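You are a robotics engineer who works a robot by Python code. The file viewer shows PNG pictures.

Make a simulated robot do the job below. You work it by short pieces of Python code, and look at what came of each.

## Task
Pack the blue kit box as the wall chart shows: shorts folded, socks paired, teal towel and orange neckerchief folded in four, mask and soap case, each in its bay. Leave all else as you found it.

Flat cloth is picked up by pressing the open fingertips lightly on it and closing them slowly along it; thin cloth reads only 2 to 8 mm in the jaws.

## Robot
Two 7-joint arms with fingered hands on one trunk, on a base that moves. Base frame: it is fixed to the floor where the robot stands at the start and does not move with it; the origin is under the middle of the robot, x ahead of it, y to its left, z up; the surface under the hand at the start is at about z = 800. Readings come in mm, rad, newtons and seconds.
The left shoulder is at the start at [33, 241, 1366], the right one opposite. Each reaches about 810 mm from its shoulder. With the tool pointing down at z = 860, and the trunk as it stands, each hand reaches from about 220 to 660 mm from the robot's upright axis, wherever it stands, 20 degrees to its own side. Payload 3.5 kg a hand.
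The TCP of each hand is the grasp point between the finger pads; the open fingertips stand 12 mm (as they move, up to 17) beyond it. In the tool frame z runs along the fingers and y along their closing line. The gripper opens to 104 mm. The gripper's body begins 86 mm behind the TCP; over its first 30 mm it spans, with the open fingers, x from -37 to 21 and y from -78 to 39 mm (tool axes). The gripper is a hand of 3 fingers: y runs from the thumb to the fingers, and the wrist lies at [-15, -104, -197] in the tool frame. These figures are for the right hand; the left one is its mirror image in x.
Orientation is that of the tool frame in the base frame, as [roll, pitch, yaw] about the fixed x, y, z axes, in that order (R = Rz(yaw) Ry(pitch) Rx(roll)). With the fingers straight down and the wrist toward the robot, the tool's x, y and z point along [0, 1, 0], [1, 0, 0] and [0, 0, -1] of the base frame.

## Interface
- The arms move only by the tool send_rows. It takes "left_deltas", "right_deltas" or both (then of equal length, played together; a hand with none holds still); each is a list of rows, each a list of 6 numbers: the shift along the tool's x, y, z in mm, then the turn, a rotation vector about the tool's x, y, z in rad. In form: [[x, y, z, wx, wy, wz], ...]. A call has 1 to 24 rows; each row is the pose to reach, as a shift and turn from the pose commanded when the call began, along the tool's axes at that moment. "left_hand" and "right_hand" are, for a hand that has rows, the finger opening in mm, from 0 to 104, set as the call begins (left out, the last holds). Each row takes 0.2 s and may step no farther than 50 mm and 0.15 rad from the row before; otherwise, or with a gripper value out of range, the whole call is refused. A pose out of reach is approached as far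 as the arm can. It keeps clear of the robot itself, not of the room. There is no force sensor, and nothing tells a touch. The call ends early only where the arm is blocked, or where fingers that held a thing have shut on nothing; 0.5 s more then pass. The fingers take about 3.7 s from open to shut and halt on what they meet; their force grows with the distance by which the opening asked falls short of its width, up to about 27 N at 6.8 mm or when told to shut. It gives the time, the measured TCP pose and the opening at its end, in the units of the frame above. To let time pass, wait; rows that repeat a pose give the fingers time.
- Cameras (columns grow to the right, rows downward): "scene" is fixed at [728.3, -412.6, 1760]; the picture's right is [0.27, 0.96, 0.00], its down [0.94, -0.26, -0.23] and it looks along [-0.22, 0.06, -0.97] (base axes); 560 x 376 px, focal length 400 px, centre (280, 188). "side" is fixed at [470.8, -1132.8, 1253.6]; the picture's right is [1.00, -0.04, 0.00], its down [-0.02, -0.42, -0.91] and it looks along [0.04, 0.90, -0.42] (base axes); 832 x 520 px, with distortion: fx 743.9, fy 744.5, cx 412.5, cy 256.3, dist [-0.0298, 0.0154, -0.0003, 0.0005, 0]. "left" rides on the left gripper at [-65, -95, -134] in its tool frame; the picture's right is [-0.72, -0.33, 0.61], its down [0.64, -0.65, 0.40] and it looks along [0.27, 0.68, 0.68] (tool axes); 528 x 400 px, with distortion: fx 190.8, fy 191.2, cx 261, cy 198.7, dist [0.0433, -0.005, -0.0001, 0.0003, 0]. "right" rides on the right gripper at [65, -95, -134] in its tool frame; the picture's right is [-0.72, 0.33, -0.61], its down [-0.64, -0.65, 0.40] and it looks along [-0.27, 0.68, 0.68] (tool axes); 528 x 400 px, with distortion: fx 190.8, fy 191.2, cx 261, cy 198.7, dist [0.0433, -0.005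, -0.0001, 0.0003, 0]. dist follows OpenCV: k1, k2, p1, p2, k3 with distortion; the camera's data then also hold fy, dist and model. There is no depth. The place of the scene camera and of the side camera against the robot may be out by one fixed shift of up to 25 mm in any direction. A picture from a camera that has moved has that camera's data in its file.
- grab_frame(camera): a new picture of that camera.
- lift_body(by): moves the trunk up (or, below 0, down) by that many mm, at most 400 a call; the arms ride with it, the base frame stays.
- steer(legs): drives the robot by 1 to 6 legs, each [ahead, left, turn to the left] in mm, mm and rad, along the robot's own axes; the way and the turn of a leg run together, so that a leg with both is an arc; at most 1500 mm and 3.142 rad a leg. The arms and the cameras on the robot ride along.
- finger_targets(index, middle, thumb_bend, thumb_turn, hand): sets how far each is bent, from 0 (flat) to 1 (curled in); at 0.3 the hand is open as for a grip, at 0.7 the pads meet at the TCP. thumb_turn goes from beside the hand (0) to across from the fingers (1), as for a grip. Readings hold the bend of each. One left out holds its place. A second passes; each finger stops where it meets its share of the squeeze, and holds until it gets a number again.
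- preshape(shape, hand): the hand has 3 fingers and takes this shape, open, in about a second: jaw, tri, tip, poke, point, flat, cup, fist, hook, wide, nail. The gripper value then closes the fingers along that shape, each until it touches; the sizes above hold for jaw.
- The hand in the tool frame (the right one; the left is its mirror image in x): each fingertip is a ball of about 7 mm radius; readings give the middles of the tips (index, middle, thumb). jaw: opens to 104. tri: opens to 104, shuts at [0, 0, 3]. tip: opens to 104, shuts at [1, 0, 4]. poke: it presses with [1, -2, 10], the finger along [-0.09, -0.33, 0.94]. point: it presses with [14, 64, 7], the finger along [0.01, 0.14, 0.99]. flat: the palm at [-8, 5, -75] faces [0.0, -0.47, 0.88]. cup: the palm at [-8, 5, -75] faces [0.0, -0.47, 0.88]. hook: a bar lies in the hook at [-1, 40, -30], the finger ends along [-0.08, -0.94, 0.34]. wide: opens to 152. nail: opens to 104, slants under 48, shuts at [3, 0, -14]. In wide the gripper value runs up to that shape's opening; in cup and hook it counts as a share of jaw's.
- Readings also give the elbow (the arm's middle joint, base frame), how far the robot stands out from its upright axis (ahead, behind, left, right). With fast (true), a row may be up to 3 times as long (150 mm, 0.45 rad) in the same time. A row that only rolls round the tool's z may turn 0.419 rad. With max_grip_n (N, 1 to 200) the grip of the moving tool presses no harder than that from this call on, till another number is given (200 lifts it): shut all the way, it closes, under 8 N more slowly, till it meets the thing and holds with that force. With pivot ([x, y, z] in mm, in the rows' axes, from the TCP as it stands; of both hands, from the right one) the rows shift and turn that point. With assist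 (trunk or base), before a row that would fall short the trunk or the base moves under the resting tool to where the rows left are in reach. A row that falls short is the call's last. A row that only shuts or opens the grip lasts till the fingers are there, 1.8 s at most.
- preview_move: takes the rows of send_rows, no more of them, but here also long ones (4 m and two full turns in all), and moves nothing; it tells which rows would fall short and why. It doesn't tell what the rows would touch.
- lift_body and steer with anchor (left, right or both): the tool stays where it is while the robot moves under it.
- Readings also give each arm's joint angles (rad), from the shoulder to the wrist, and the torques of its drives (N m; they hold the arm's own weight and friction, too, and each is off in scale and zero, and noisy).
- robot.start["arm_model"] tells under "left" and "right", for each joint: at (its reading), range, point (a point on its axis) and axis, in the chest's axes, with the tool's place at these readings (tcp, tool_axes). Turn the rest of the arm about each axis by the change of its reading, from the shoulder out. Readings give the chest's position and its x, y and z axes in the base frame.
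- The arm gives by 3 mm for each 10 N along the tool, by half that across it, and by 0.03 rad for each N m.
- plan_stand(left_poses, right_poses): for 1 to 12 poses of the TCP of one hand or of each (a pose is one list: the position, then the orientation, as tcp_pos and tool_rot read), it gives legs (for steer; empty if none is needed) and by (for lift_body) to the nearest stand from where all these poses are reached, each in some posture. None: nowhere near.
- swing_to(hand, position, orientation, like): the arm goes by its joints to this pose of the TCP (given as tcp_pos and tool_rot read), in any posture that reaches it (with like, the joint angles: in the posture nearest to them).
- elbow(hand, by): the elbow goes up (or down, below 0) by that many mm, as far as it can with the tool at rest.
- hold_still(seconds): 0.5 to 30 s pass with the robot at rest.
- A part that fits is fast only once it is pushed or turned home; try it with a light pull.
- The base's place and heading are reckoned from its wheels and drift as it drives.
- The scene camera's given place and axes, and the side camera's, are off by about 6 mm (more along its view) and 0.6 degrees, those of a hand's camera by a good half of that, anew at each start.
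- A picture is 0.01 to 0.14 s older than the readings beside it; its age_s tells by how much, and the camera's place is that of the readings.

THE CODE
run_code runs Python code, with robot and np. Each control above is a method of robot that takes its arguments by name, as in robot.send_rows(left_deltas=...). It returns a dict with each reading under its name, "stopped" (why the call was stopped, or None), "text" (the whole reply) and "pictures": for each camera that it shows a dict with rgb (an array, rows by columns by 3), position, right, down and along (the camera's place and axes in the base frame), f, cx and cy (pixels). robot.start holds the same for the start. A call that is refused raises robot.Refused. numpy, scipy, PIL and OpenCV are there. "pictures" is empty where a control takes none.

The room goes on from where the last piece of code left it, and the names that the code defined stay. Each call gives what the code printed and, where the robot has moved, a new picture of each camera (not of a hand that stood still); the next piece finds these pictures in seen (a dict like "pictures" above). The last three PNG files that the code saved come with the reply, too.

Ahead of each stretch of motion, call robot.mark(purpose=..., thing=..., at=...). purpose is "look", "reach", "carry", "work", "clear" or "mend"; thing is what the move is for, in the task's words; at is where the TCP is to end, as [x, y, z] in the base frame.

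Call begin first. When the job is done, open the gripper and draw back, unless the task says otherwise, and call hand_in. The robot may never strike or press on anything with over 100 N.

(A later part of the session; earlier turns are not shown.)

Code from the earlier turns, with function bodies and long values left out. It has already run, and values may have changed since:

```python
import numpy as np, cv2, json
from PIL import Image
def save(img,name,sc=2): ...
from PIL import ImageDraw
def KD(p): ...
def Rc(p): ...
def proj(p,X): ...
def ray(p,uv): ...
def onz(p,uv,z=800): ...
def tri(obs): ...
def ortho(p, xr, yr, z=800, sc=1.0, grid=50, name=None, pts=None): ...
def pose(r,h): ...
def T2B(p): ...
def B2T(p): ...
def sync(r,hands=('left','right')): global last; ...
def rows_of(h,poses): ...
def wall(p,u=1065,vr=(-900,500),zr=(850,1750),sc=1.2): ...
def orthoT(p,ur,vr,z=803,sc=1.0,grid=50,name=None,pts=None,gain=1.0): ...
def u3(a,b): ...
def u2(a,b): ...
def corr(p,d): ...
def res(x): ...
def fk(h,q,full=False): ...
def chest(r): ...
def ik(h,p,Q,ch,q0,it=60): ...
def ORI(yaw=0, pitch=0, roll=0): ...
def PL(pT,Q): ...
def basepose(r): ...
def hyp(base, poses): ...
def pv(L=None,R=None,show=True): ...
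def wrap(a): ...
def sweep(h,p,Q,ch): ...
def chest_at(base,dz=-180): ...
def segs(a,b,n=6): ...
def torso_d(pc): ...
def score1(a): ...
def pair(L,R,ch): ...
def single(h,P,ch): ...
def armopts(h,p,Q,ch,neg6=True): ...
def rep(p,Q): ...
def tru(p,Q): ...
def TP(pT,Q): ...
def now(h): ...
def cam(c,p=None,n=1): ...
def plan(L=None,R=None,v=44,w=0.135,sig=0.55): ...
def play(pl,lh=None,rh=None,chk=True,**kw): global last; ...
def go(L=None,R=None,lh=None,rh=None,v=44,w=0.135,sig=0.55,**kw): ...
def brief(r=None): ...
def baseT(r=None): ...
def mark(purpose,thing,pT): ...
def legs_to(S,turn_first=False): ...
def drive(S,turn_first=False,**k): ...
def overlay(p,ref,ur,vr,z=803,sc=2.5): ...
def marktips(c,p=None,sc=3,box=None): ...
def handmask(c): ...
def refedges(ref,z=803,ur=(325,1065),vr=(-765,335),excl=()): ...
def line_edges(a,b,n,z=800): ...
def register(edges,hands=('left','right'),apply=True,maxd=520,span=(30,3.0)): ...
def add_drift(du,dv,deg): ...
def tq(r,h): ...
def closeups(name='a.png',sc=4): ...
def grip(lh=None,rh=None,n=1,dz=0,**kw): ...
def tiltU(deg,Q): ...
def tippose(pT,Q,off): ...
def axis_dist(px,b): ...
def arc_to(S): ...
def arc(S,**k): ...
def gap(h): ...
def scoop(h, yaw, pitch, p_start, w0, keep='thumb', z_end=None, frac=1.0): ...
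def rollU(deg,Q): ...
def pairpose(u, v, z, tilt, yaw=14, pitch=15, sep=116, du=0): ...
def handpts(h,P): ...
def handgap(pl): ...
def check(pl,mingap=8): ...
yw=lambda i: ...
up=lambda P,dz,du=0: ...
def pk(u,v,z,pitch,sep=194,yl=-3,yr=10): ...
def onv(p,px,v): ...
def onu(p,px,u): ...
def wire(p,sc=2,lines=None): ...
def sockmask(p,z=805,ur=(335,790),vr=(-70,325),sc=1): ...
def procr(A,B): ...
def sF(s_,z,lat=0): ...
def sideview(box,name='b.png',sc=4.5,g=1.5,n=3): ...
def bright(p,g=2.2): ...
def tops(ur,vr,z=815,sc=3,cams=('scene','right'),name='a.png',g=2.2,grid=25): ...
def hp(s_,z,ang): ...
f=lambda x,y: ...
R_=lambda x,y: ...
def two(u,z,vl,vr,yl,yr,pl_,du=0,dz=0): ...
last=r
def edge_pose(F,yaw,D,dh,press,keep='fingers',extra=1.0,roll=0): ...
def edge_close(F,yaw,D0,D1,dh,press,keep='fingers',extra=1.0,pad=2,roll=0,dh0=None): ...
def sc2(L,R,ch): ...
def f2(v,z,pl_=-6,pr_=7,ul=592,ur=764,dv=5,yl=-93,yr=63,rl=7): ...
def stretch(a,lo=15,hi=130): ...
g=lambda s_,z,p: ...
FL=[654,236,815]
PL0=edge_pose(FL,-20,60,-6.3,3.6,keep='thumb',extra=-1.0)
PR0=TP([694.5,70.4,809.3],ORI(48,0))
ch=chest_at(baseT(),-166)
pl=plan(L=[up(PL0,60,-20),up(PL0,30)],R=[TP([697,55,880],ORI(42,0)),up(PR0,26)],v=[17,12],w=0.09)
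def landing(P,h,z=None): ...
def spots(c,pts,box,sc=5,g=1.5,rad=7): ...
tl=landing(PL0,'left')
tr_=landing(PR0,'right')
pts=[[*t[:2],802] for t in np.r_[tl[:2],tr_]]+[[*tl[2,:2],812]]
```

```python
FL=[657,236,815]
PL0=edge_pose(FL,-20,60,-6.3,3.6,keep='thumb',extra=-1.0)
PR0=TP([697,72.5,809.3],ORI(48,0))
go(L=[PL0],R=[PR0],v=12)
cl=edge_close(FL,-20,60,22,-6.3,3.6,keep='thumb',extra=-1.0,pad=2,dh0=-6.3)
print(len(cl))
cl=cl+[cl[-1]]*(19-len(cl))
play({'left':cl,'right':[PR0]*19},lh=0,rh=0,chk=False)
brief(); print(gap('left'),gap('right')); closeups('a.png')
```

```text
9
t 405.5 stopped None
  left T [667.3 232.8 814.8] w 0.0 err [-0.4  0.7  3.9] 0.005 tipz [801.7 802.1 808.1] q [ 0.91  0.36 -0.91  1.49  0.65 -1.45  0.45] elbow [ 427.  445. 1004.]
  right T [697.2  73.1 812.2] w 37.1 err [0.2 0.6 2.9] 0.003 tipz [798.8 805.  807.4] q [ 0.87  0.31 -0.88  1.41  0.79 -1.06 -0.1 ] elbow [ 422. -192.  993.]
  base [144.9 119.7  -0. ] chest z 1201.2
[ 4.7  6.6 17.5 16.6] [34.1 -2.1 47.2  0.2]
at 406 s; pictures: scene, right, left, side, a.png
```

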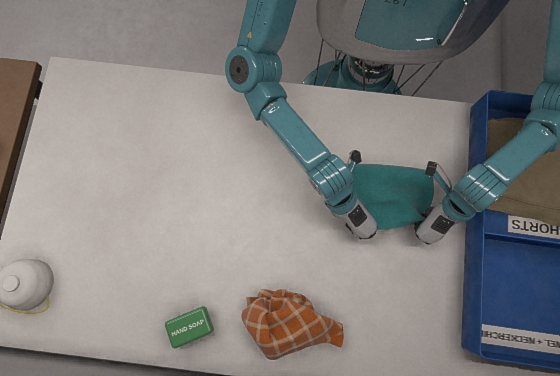

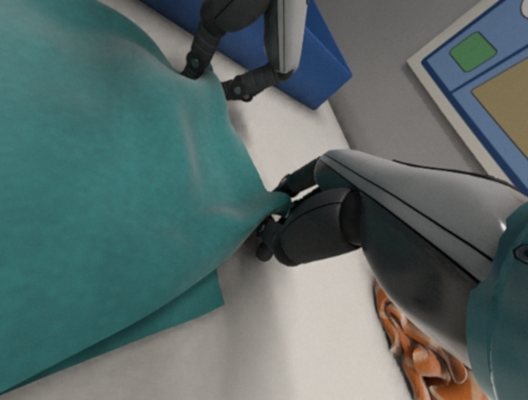

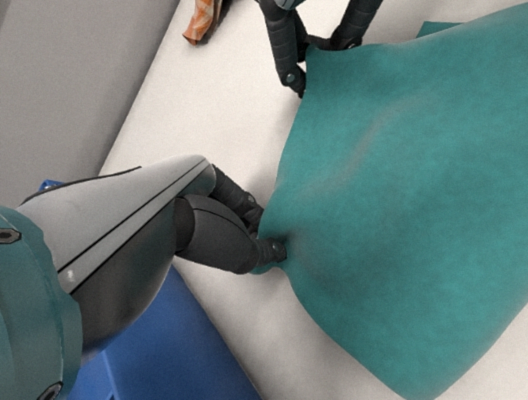

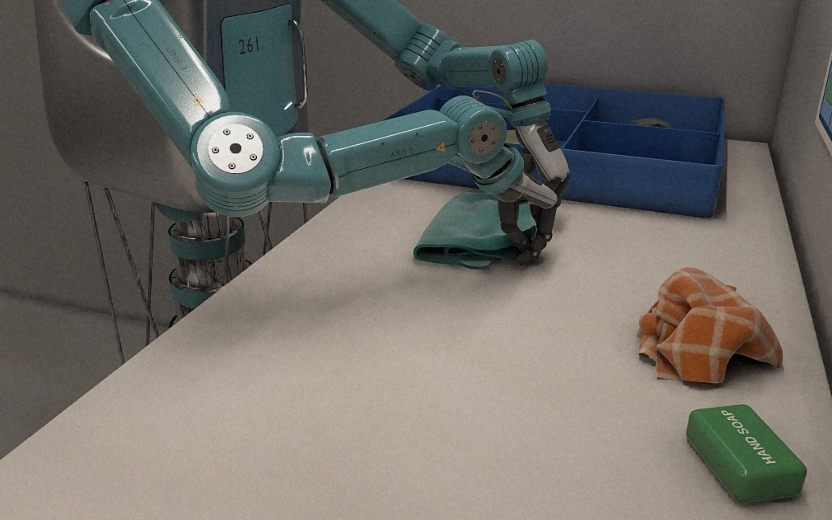

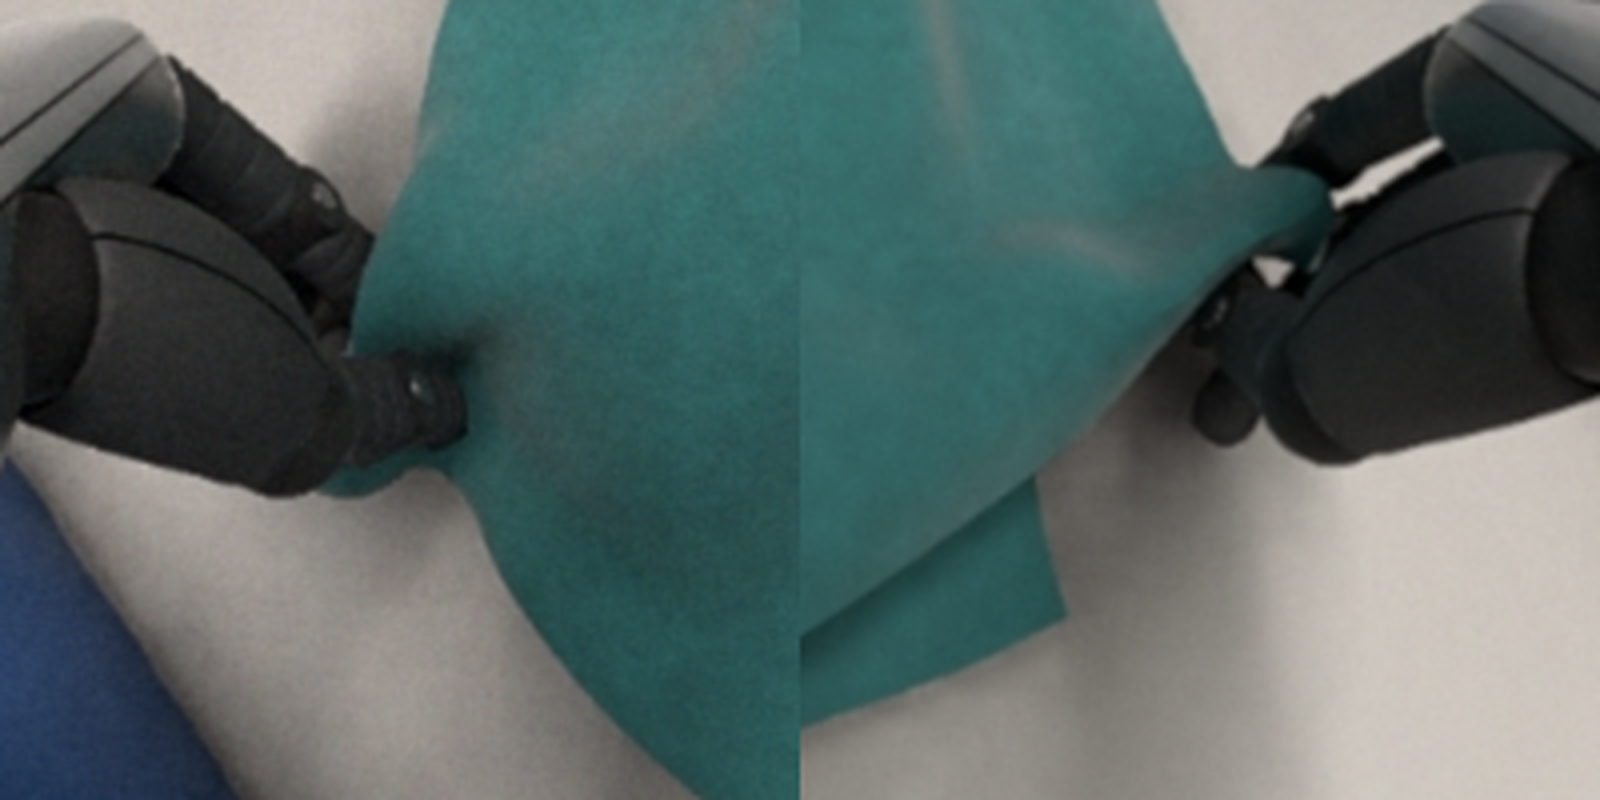

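```python
print(last['right_fingertips']); print([k for k in last.keys()]); print(last['text'][:1500])
sideview((480,205,570,280),'b.png',sc=12,g=2.0)
L=cam('left',n=3)['rgb'][10:130,250:390]; R=cam('right',n=3)['rgb'][150:290,220:360]
save(np.clip(L*2.0,0,255).astype(np.uint8),'a.png',8); save(np.clip(R*2.0,0,255).astype(np.uint8),'c.png',7)
```

```text
[[5.7, 41.6, 6.5], [-9.5, -5.4, 0.2], [2.2, -5.6, -2.2]]
['stopped', 'text', 'time_s', 'left_tcp_pos', 'left_tool_rot', 'left_grip_width', 'left_shape', 'left_bend', 'left_fingertips', 'left_joint angles', 'left_joint torques', 'left_elbow', 'right_tcp_pos', 'right_tool_rot', 'right_grip_width', 'right_shape', 'right_bend', 'right_fingertips', 'right_joint angles', 'right_joint torques', 'right_elbow', "left joints allow a turn about the tool's z of", "right joints allow a turn about the tool's z of", 'trunk travel left (down, up)', 'robot x, y, heading', 'stands out', 'chest position', 'chest axes', 'pictures']
time_s: 405.5
left_tcp_pos: [703.1, -32.8, 814.8]
left_tool_rot: [-2.834, -0.005, 0.841]
left_grip_width: 0.0
left_shape: jaw
left_bend: [0.69, 0.71, 0.7, 1.0]
left_fingertips: [[-7.4, 5.0, 4.8], [11.1, 4.1, 4.7], [-1.0, -12.5, 3.6]]
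left_joint angles: [0.911, 0.36, -0.911, 1.491, 0.651, -1.447, 0.454]
left_joint torques: [11.63, -0.19, 3.34, 3.44, -0.31, 0.23, -0.03]
left_elbow: [560.0, 254.0, 1004.0]
right_tcp_pos: [671.2, -192.1, 812.2]
right_tool_rot: [3.14, -0.002, 2.026]
right_grip_width: 37.1
right_shape: jaw
right_bend: [0.4, 0.74, 0.63, 1.0]
right_fingertips: [[5.7, 41.6, 6.5], [-9.5, -5.4, 0.2], [2.2, -5.6, -2.2]]
right_joint angles: [0.867, 0.309, -0.883, 1.407, 0.794, -1.059, -0.099]
right_joint torques: [6.55, 1.37, 3.29, 1.99, 0.02, -0.31, -0.06]
right_elbow: [317.0, -335.0, 993.0]
left joints allow a turn about the tool's z of: [1.396, -1.745]
right joints allow a turn about the tool's z of: [2.269, -1.047]
trunk travel left (down, up): [-295.0, 459.0]
robot x, y, heading: [176.3, 57.5, -0.383]
stands out: [600.0, 240.0, 400.0, 390.0]
chest position: [219.0, 40.6, 1201.2]
chest axes: [[0.9194, -0.3708, -0.1308], [0.374, 0.9274, -0.0001], [0.1214, -0.0488, 0.9914]]
at 406 s; pictures: b.png, a.png, c.png
```

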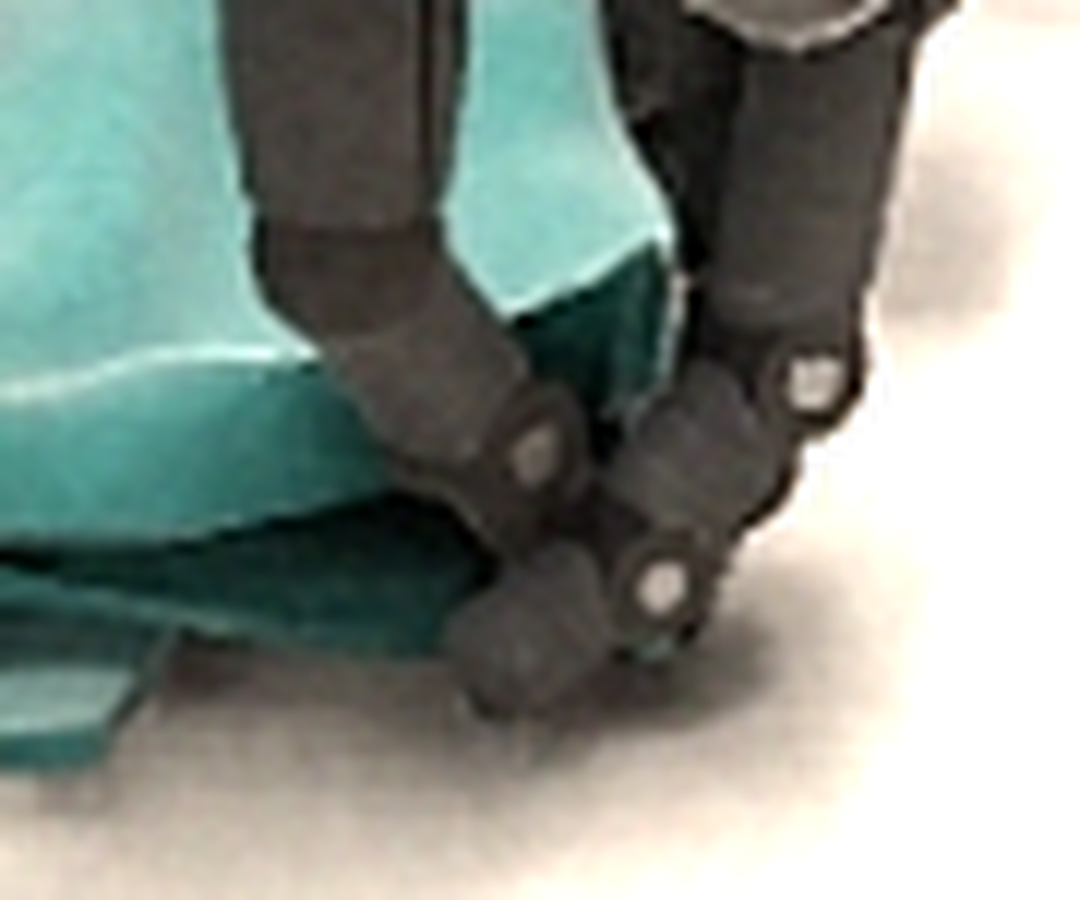

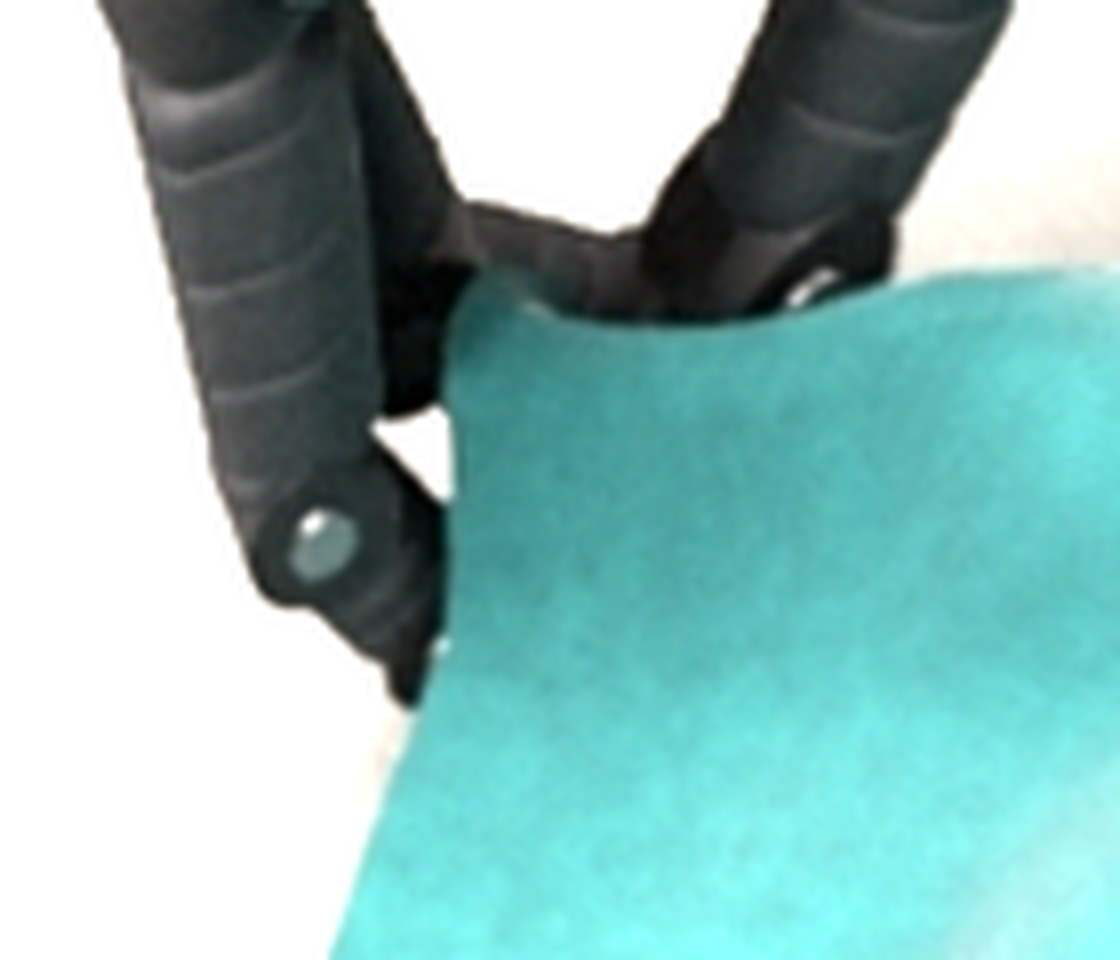

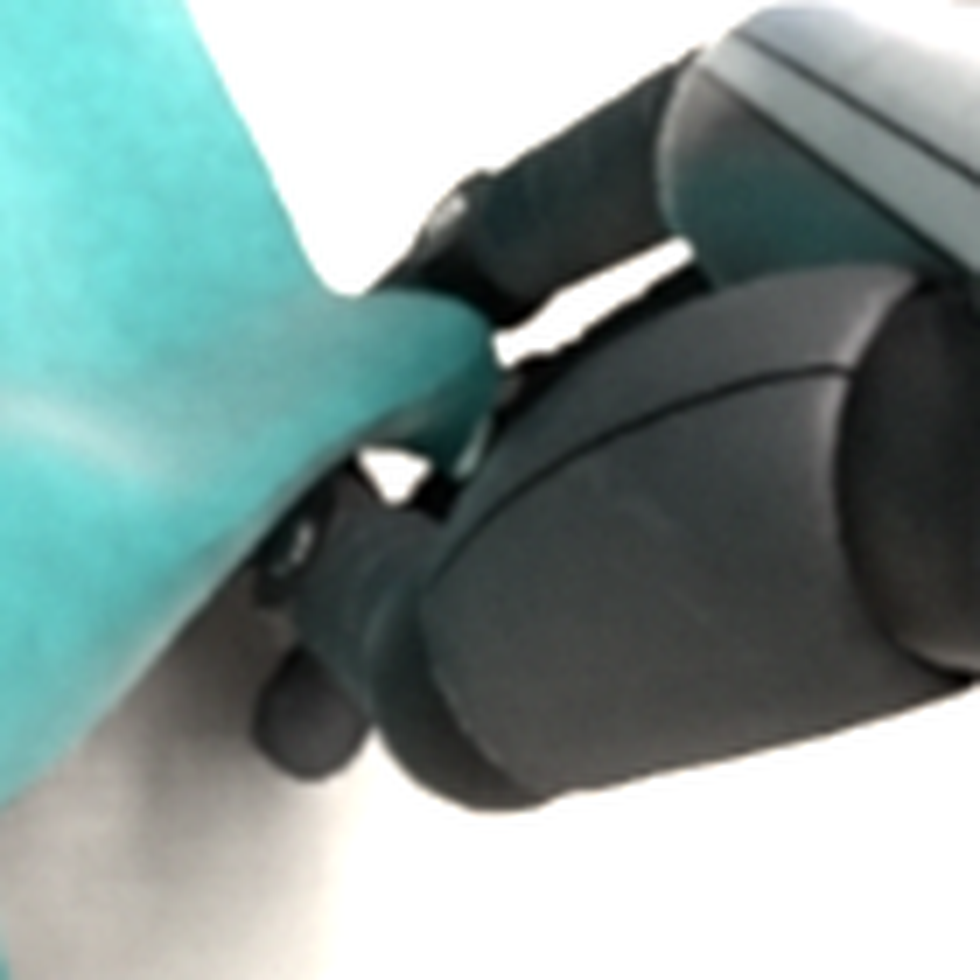

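```python
mark('mend','teal towel',[700,75,840])
go(R=[TP([695,70,818],ORI(48,0)),TP([700,55,821],ORI(44,0)),TP([706,55,846],ORI(30,-4))],rh=50,v=[3,7,12])
brief(); print(gap('left'),gap('right'))
tops((600,780),(0,280),z=808,sc=3,cams=('left','right'),name='a.png',g=1.8)
sideview((440,185,580,280),'b.png',sc=8,g=1.8)
```

```text
t 409.4 stopped None
  left T [667.4 232.6 814.7] w 0.0 err [-0.3  0.5  3.8] 0.005 tipz [801.6 802.  808. ] q [ 0.91  0.36 -0.91  1.49  0.65 -1.45  0.45] elbow [ 427.  445. 1004.]
  right T [705.9  54.5 847.2] w 49.0 err [-0.1 -0.5  1.2] 0.005 tipz [834.3 834.5 839.6] q [ 0.9   0.29 -0.84  1.5   0.59 -1.27  0.28] elbow [ 429. -187.  999.]
  base [144.8 119.7  -0. ] chest z 1201.1
[ 4.7  6.6 17.5 16.6] [51.7 52.8 65.4 65.9]
at 409 s; pictures: scene, right, side, a.png, b.png
```

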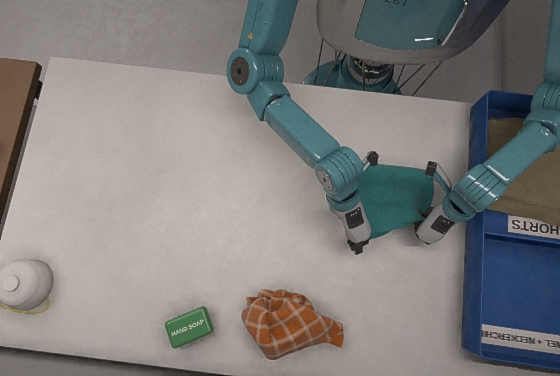

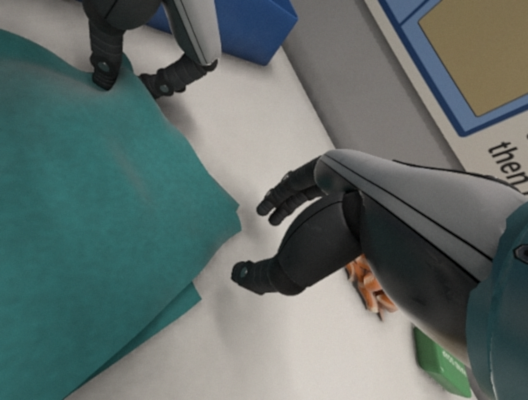

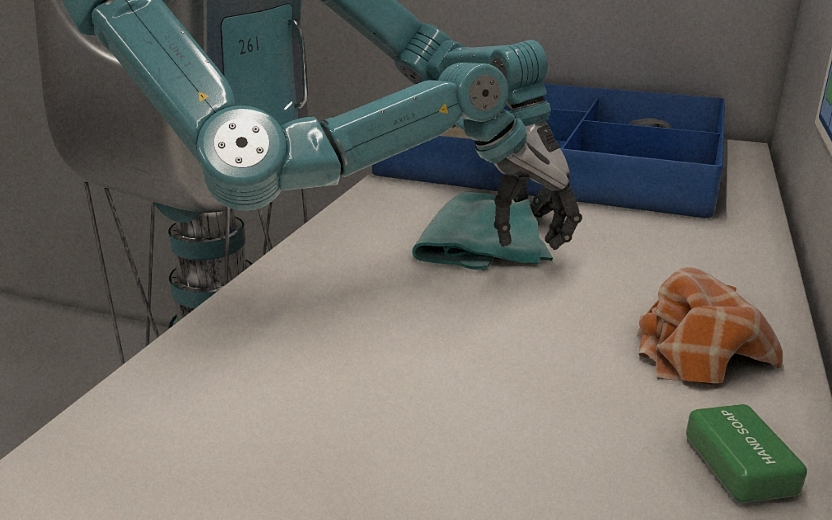

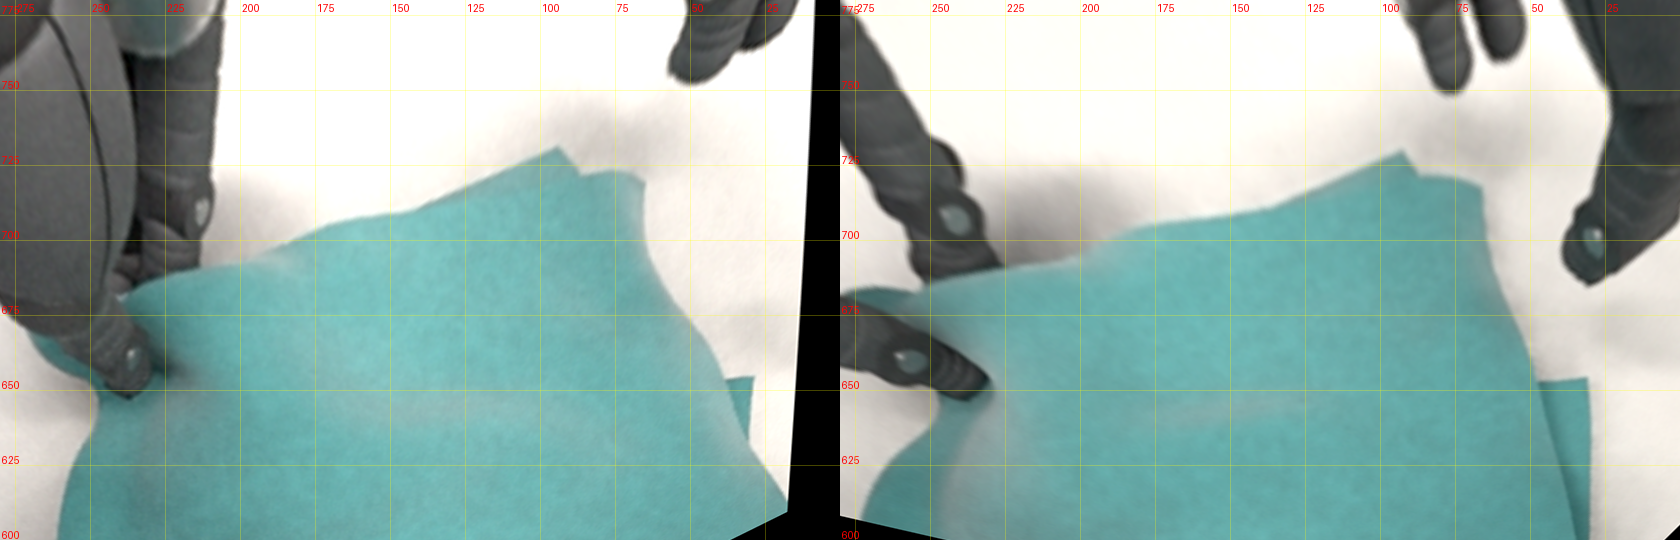

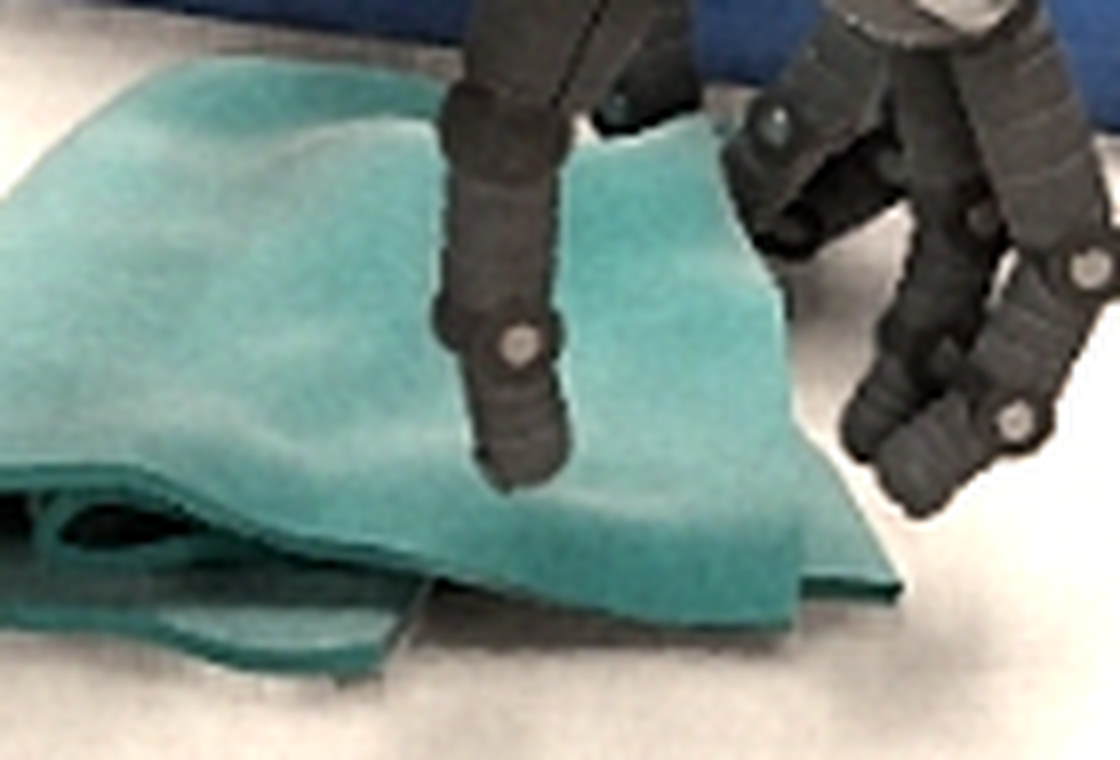

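```python
FR=[684,107,815]
ep=lambda F,press: edge_pose(F,20,62,-6.3,press,keep='thumb',extra=-0.5)
a=ep([682,85,815],0); b=ep(FR,0.3)
pl=plan(R=[up(a,16),a,b],v=[14,8,7],sig=0.4)
print(handgap(pl).round())
mark('mend','teal towel',[712,117,812])
play(pl); brief()
tops((600,780),(0,280),z=808,sc=3,cams=('left','right'),name='a.png',g=1.8)
sideview((440,185,580,280),'b.png',sc=8,g=1.8)
```

```text
[74. 56. 37. 23. 21. 20. 15.  9.  4.  2.]
HANDS CLOSE [74. 56. 37. 23. 21. 20. 15.  9.  4.  2.]
Traceback (most recent call last):
  File "code164", line 7, in <module>
    play(pl); brief()
    ~~~~^^^^
  File "code15", line 43, in play
    if chk and not check(pl): raise RuntimeError('not in reach; nothing moved')
                              ^^^^^^^^^^^^^^^^^^^^^^^^^^^^^^^^^^^^^^^^^^^^^^^^^
RuntimeError: not in reach; nothing moved
at 409 s; pictures: none, as the robot has not moved
```

```python
FR=[686,100,815]
ep=lambda F,press: edge_pose(F,35,62,-6.3,press,keep='thumb',extra=-0.5)
a=ep([684,79,815],0); b=ep(FR,0.3)
pl=plan(R=[up(a,16),a,b],v=[14,8,7],sig=0.4)
cl=edge_close(FR,35,62,22,-6.3,3.6,keep='thumb',extra=-1.0,pad=2)
print(handgap(pl).round(),handgap({'right':cl}).round()); print(landing(b,'right').round())
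if min(handgap(pl).min(),handgap({'right':cl}).min())>8:
    play(pl); brief()
    tops((600,780),(0,280),z=808,sc=3,cams=('left','right'),name='a.png',g=1.8)
    sideview((440,185,580,280),'b.png',sc=8,g=1.8)
```

```text
[76. 64. 48. 38. 36. 32. 25. 18. 15.] [15. 16. 16. 16. 16. 16. 15. 15. 15. 15.]
[[734. 141. 807.]
 [744. 127. 807.]
 [684.  98. 815.]]
t 411.6 stopped None
  left T [667.3 232.6 814.8] w 0.0 err [-0.4  0.5  3.9] 0.005 tipz [801.7 802.1 808.1] q [ 0.91  0.36 -0.91  1.49  0.65 -1.45  0.45] elbow [ 427.  445. 1004.]
  right T [710.8 117.4 815.5] w 50.6 err [-0.8 -0.5  1.2] 0.004 tipz [801.1 801.3 809.8] q [ 0.96  0.1  -0.91  1.22  0.57 -1.19  0.2 ] elbow [ 445. -128. 1006.]
  base [144.8 119.7  -0. ] chest z 1201.1
at 412 s; pictures: scene, right, side, a.png, b.png
```

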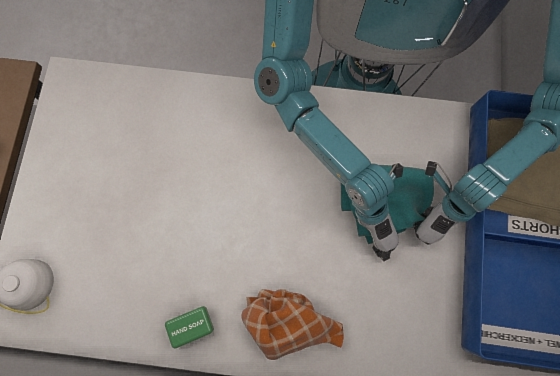

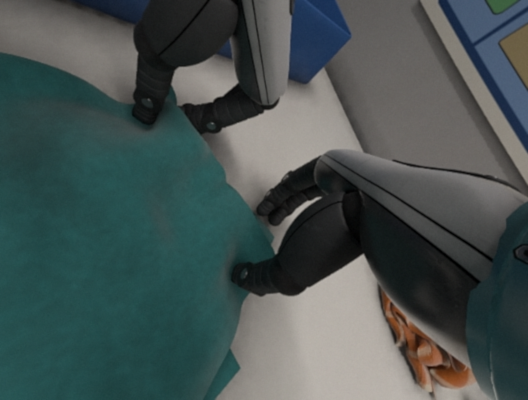

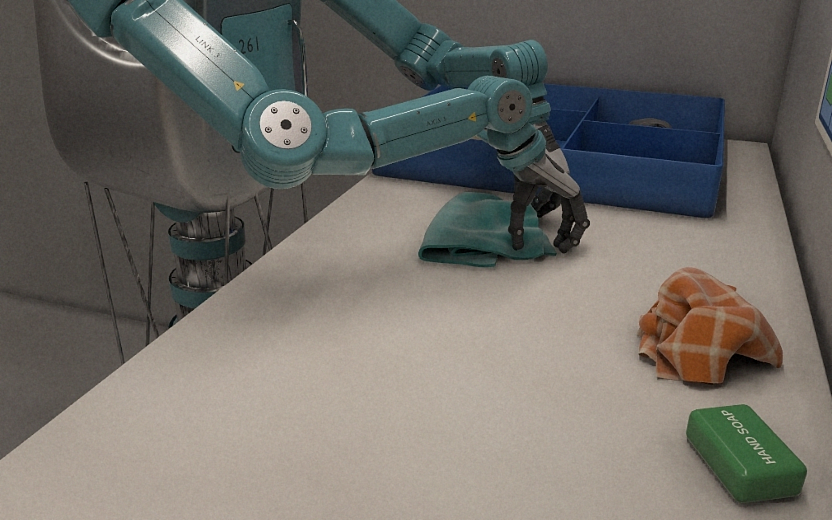

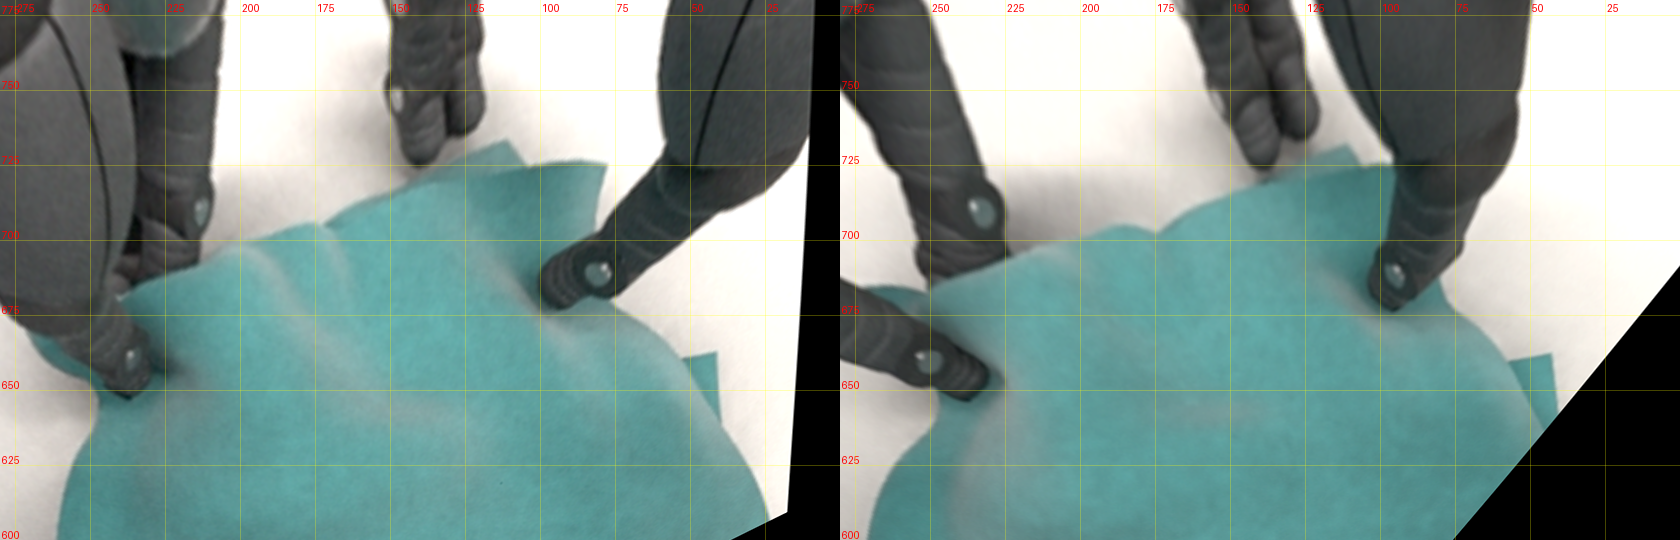

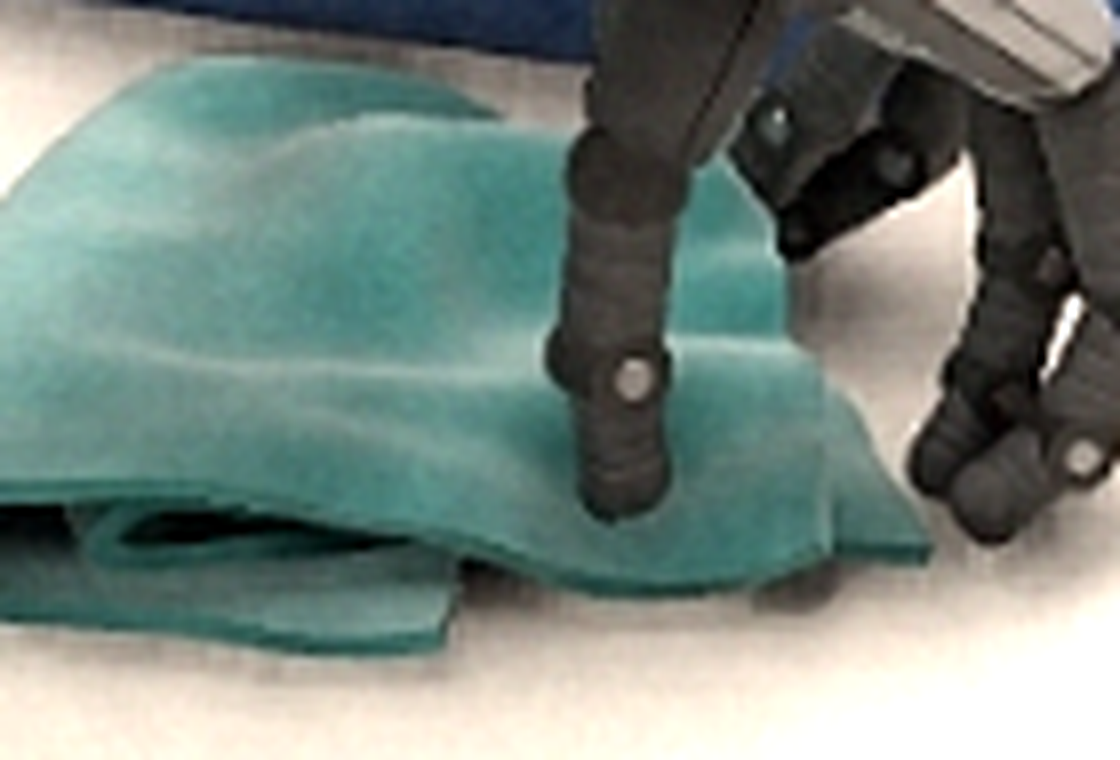

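```python
FR=[684.5,99,815]
mark('reach','teal towel',[694,106,812])
go(R=[edge_pose(FR,35,63,-6.3,3.6,keep='thumb',extra=-1.0)],v=5,sig=0.2)
cl=edge_close(FR,35,63,22,-6.3,3.6,keep='thumb',extra=-1.0,pad=3)
play({'right':cl},rh=0,chk=False)
brief(); print(gap('left'),gap('right')); closeups('a.png'); sideview((440,185,580,280),'b.png',sc=8,g=1.8)
```

```text
t 414.9 stopped None
  left T [667.2 232.7 814.8] w 0.0 err [-0.5  0.6  3.9] 0.006 tipz [801.7 802.1 808.1] q [ 0.91  0.36 -0.91  1.49  0.65 -1.45  0.45] elbow [ 427.  445. 1004.]
  right T [693.1 105.8 813. ] w 1.9 err [-0.7  0.3  2.1] 0.003 tipz [801.3 800.7 808.3] q [ 1.02  0.04 -0.92  1.1   0.64 -1.36  0.16] elbow [ 457. -110. 1022.]
  base [144.8 119.7  -0. ] chest z 1201.1
[ 4.7  6.6 17.5 16.6] [ 7.4  7.5 20.6 18.6]
at 415 s; pictures: scene, right, side, a.png, b.png
```

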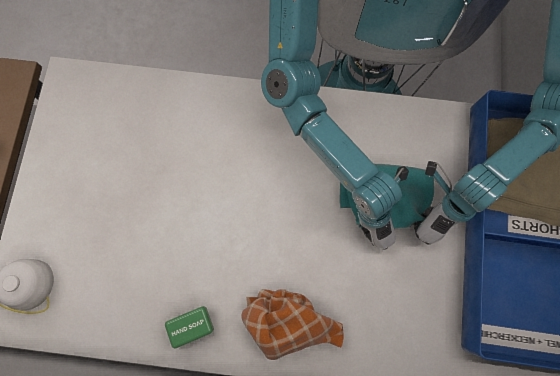

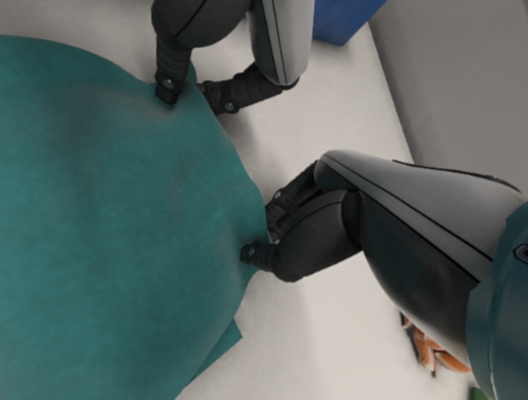

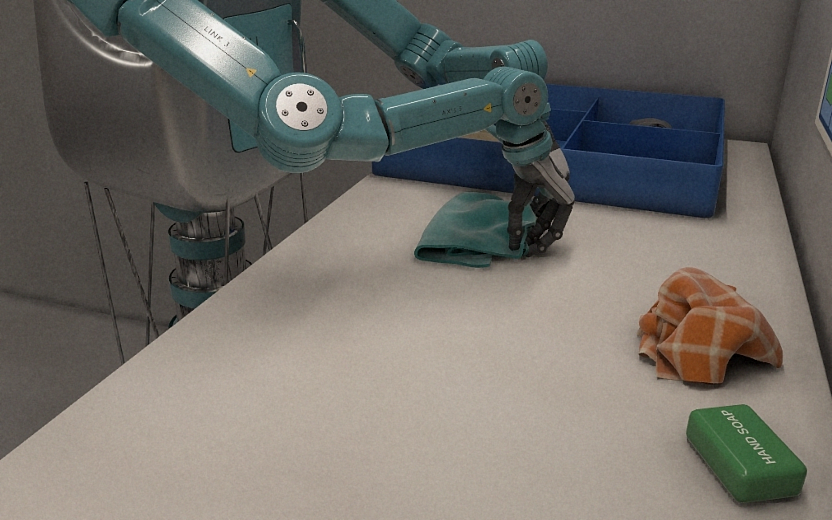

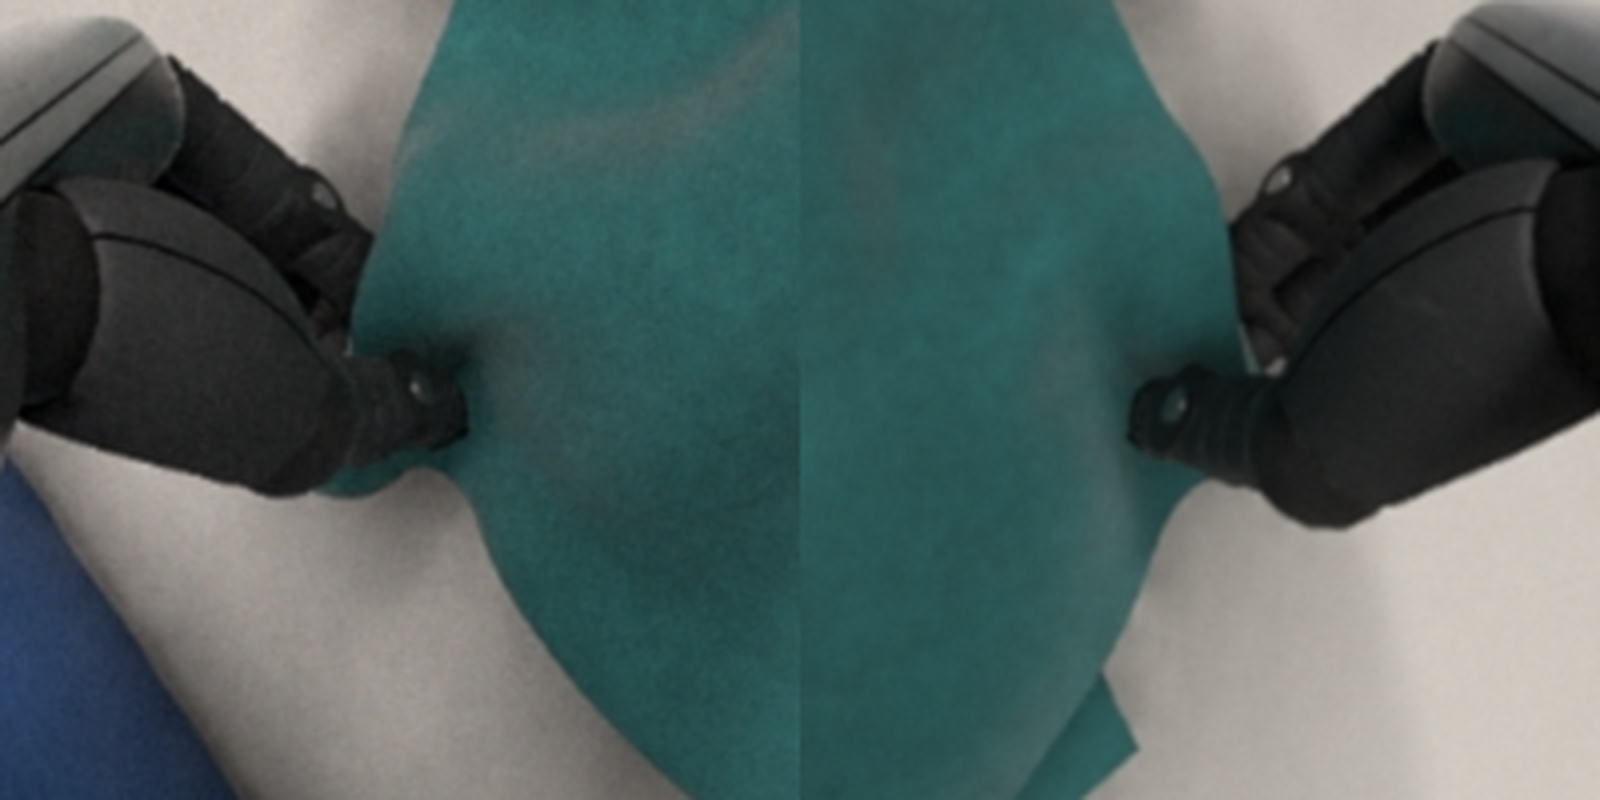

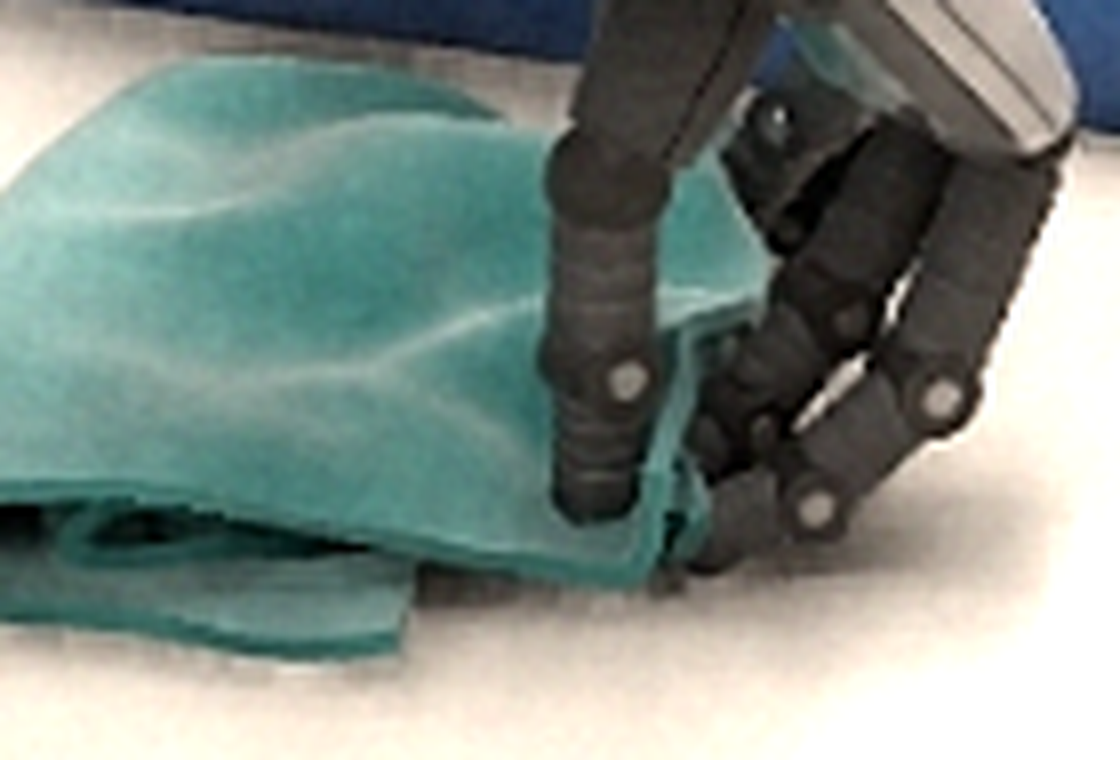

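```python
ch=chest_at(baseT(),-166); ch2=chest_at((138,325,4),-166)
W=[(TP([665,235,860],ORI(-20,-8)),TP([680,95,860],ORI(32,-6))),
   two(630,960,238,82,-20,22,5),
   two(610,1080,240,80,-20,18,20),
   two(630,1180,240,80,-20,18,32)]
for L,R in W: print(sc2(L,R,ch))
for u,z,p in [(630,1180,32),(760,1180,32),(880,1180,32),(880,1080,25),(800,1020,20),(720,945,15),(835,830,15)]:
    print(u,z,sc2(*two(u,z,555,395,-20,18,p),ch2))
pl=plan(L=[w[0] for w in W],R=[w[1] for w in W],v=[16,26,30,30])
print(handgap(pl).round(),check(pl))
```

```text
(42, 142, 116, 42)
(61, 62, 87, 61)
(9, 9, 35, 75)
(16, 16, 38, 86)
630 1180 (35, 37, 35, 86)
760 1180 (86, 142, 105, 86)
880 1180 (85, 137, 85, 86)
880 1080 (80, 135, 83, 80)
800 1020 (75, 153, 98, 75)
720 945 (69, 138, 103, 69)
835 830 (36, 104, 36, 69)
[18. 25. 34. 43. 51. 59. 65. 69. 73. 77. 80. 83. 86. 90. 93. 95. 96.] True
at 415 s; pictures: scene, side
```

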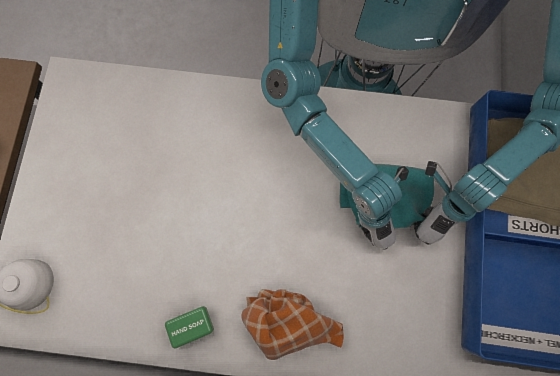

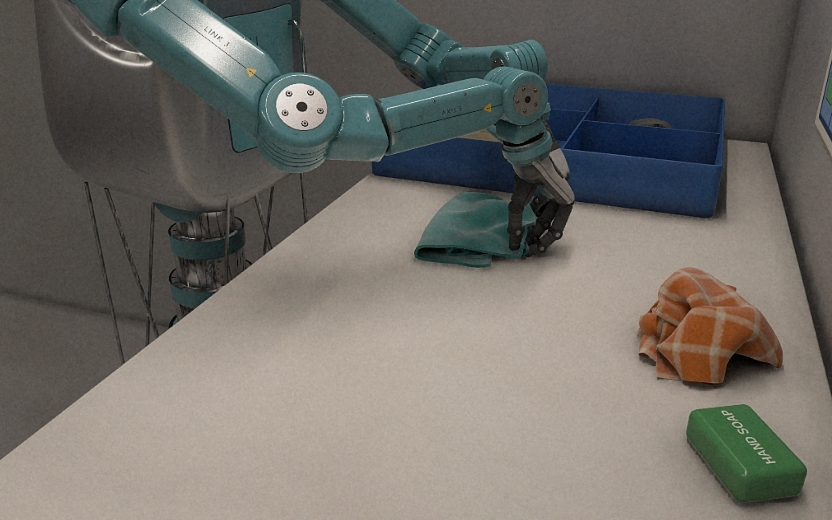

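```python
W=[(TP([665,235,860],ORI(-20,-8)),TP([680,95,860],ORI(32,-6))),
   two(650,960,238,84,-20,22,5),
   two(680,1080,240,82,-20,18,20),
   two(750,1180,240,80,-20,18,30)]
mark('carry','teal towel',[750,160,1180])
go(L=[w[0] for w in W],R=[w[1] for w in W],v=[16,26,30,28])
brief(); print(gap('left'),gap('right')); sideview((440,0,700,280),'b.png',sc=3.5,g=1.8)
```

```text
t 419.3 stopped None
  left T [ 747.7  236.3 1181.3] w 0.0 err [-2.3 -3.7  1.3] 0.003 tipz [1173.9 1171.8 1166.1] q [ 1.26  0.47 -0.6   1.92  0.62 -1.42  0.52] elbow [ 471.  482. 1101.]
  right T [ 749.    83.7 1180.6] w 0.0 err [-1.   3.7  0.6] 0.006 tipz [1171.5 1170.1 1164.6] q [ 1.28  0.2  -0.66  1.83  0.39 -1.52  0.57] elbow [ 493. -164. 1096.]
  base [144.8 119.7  -0. ] chest z 1200.6
[ 2.4  3.9 15.8 12.2] [ 5.9  5.  18.2 15.2]
at 421 s; pictures: scene, right, left, side, b.png
```

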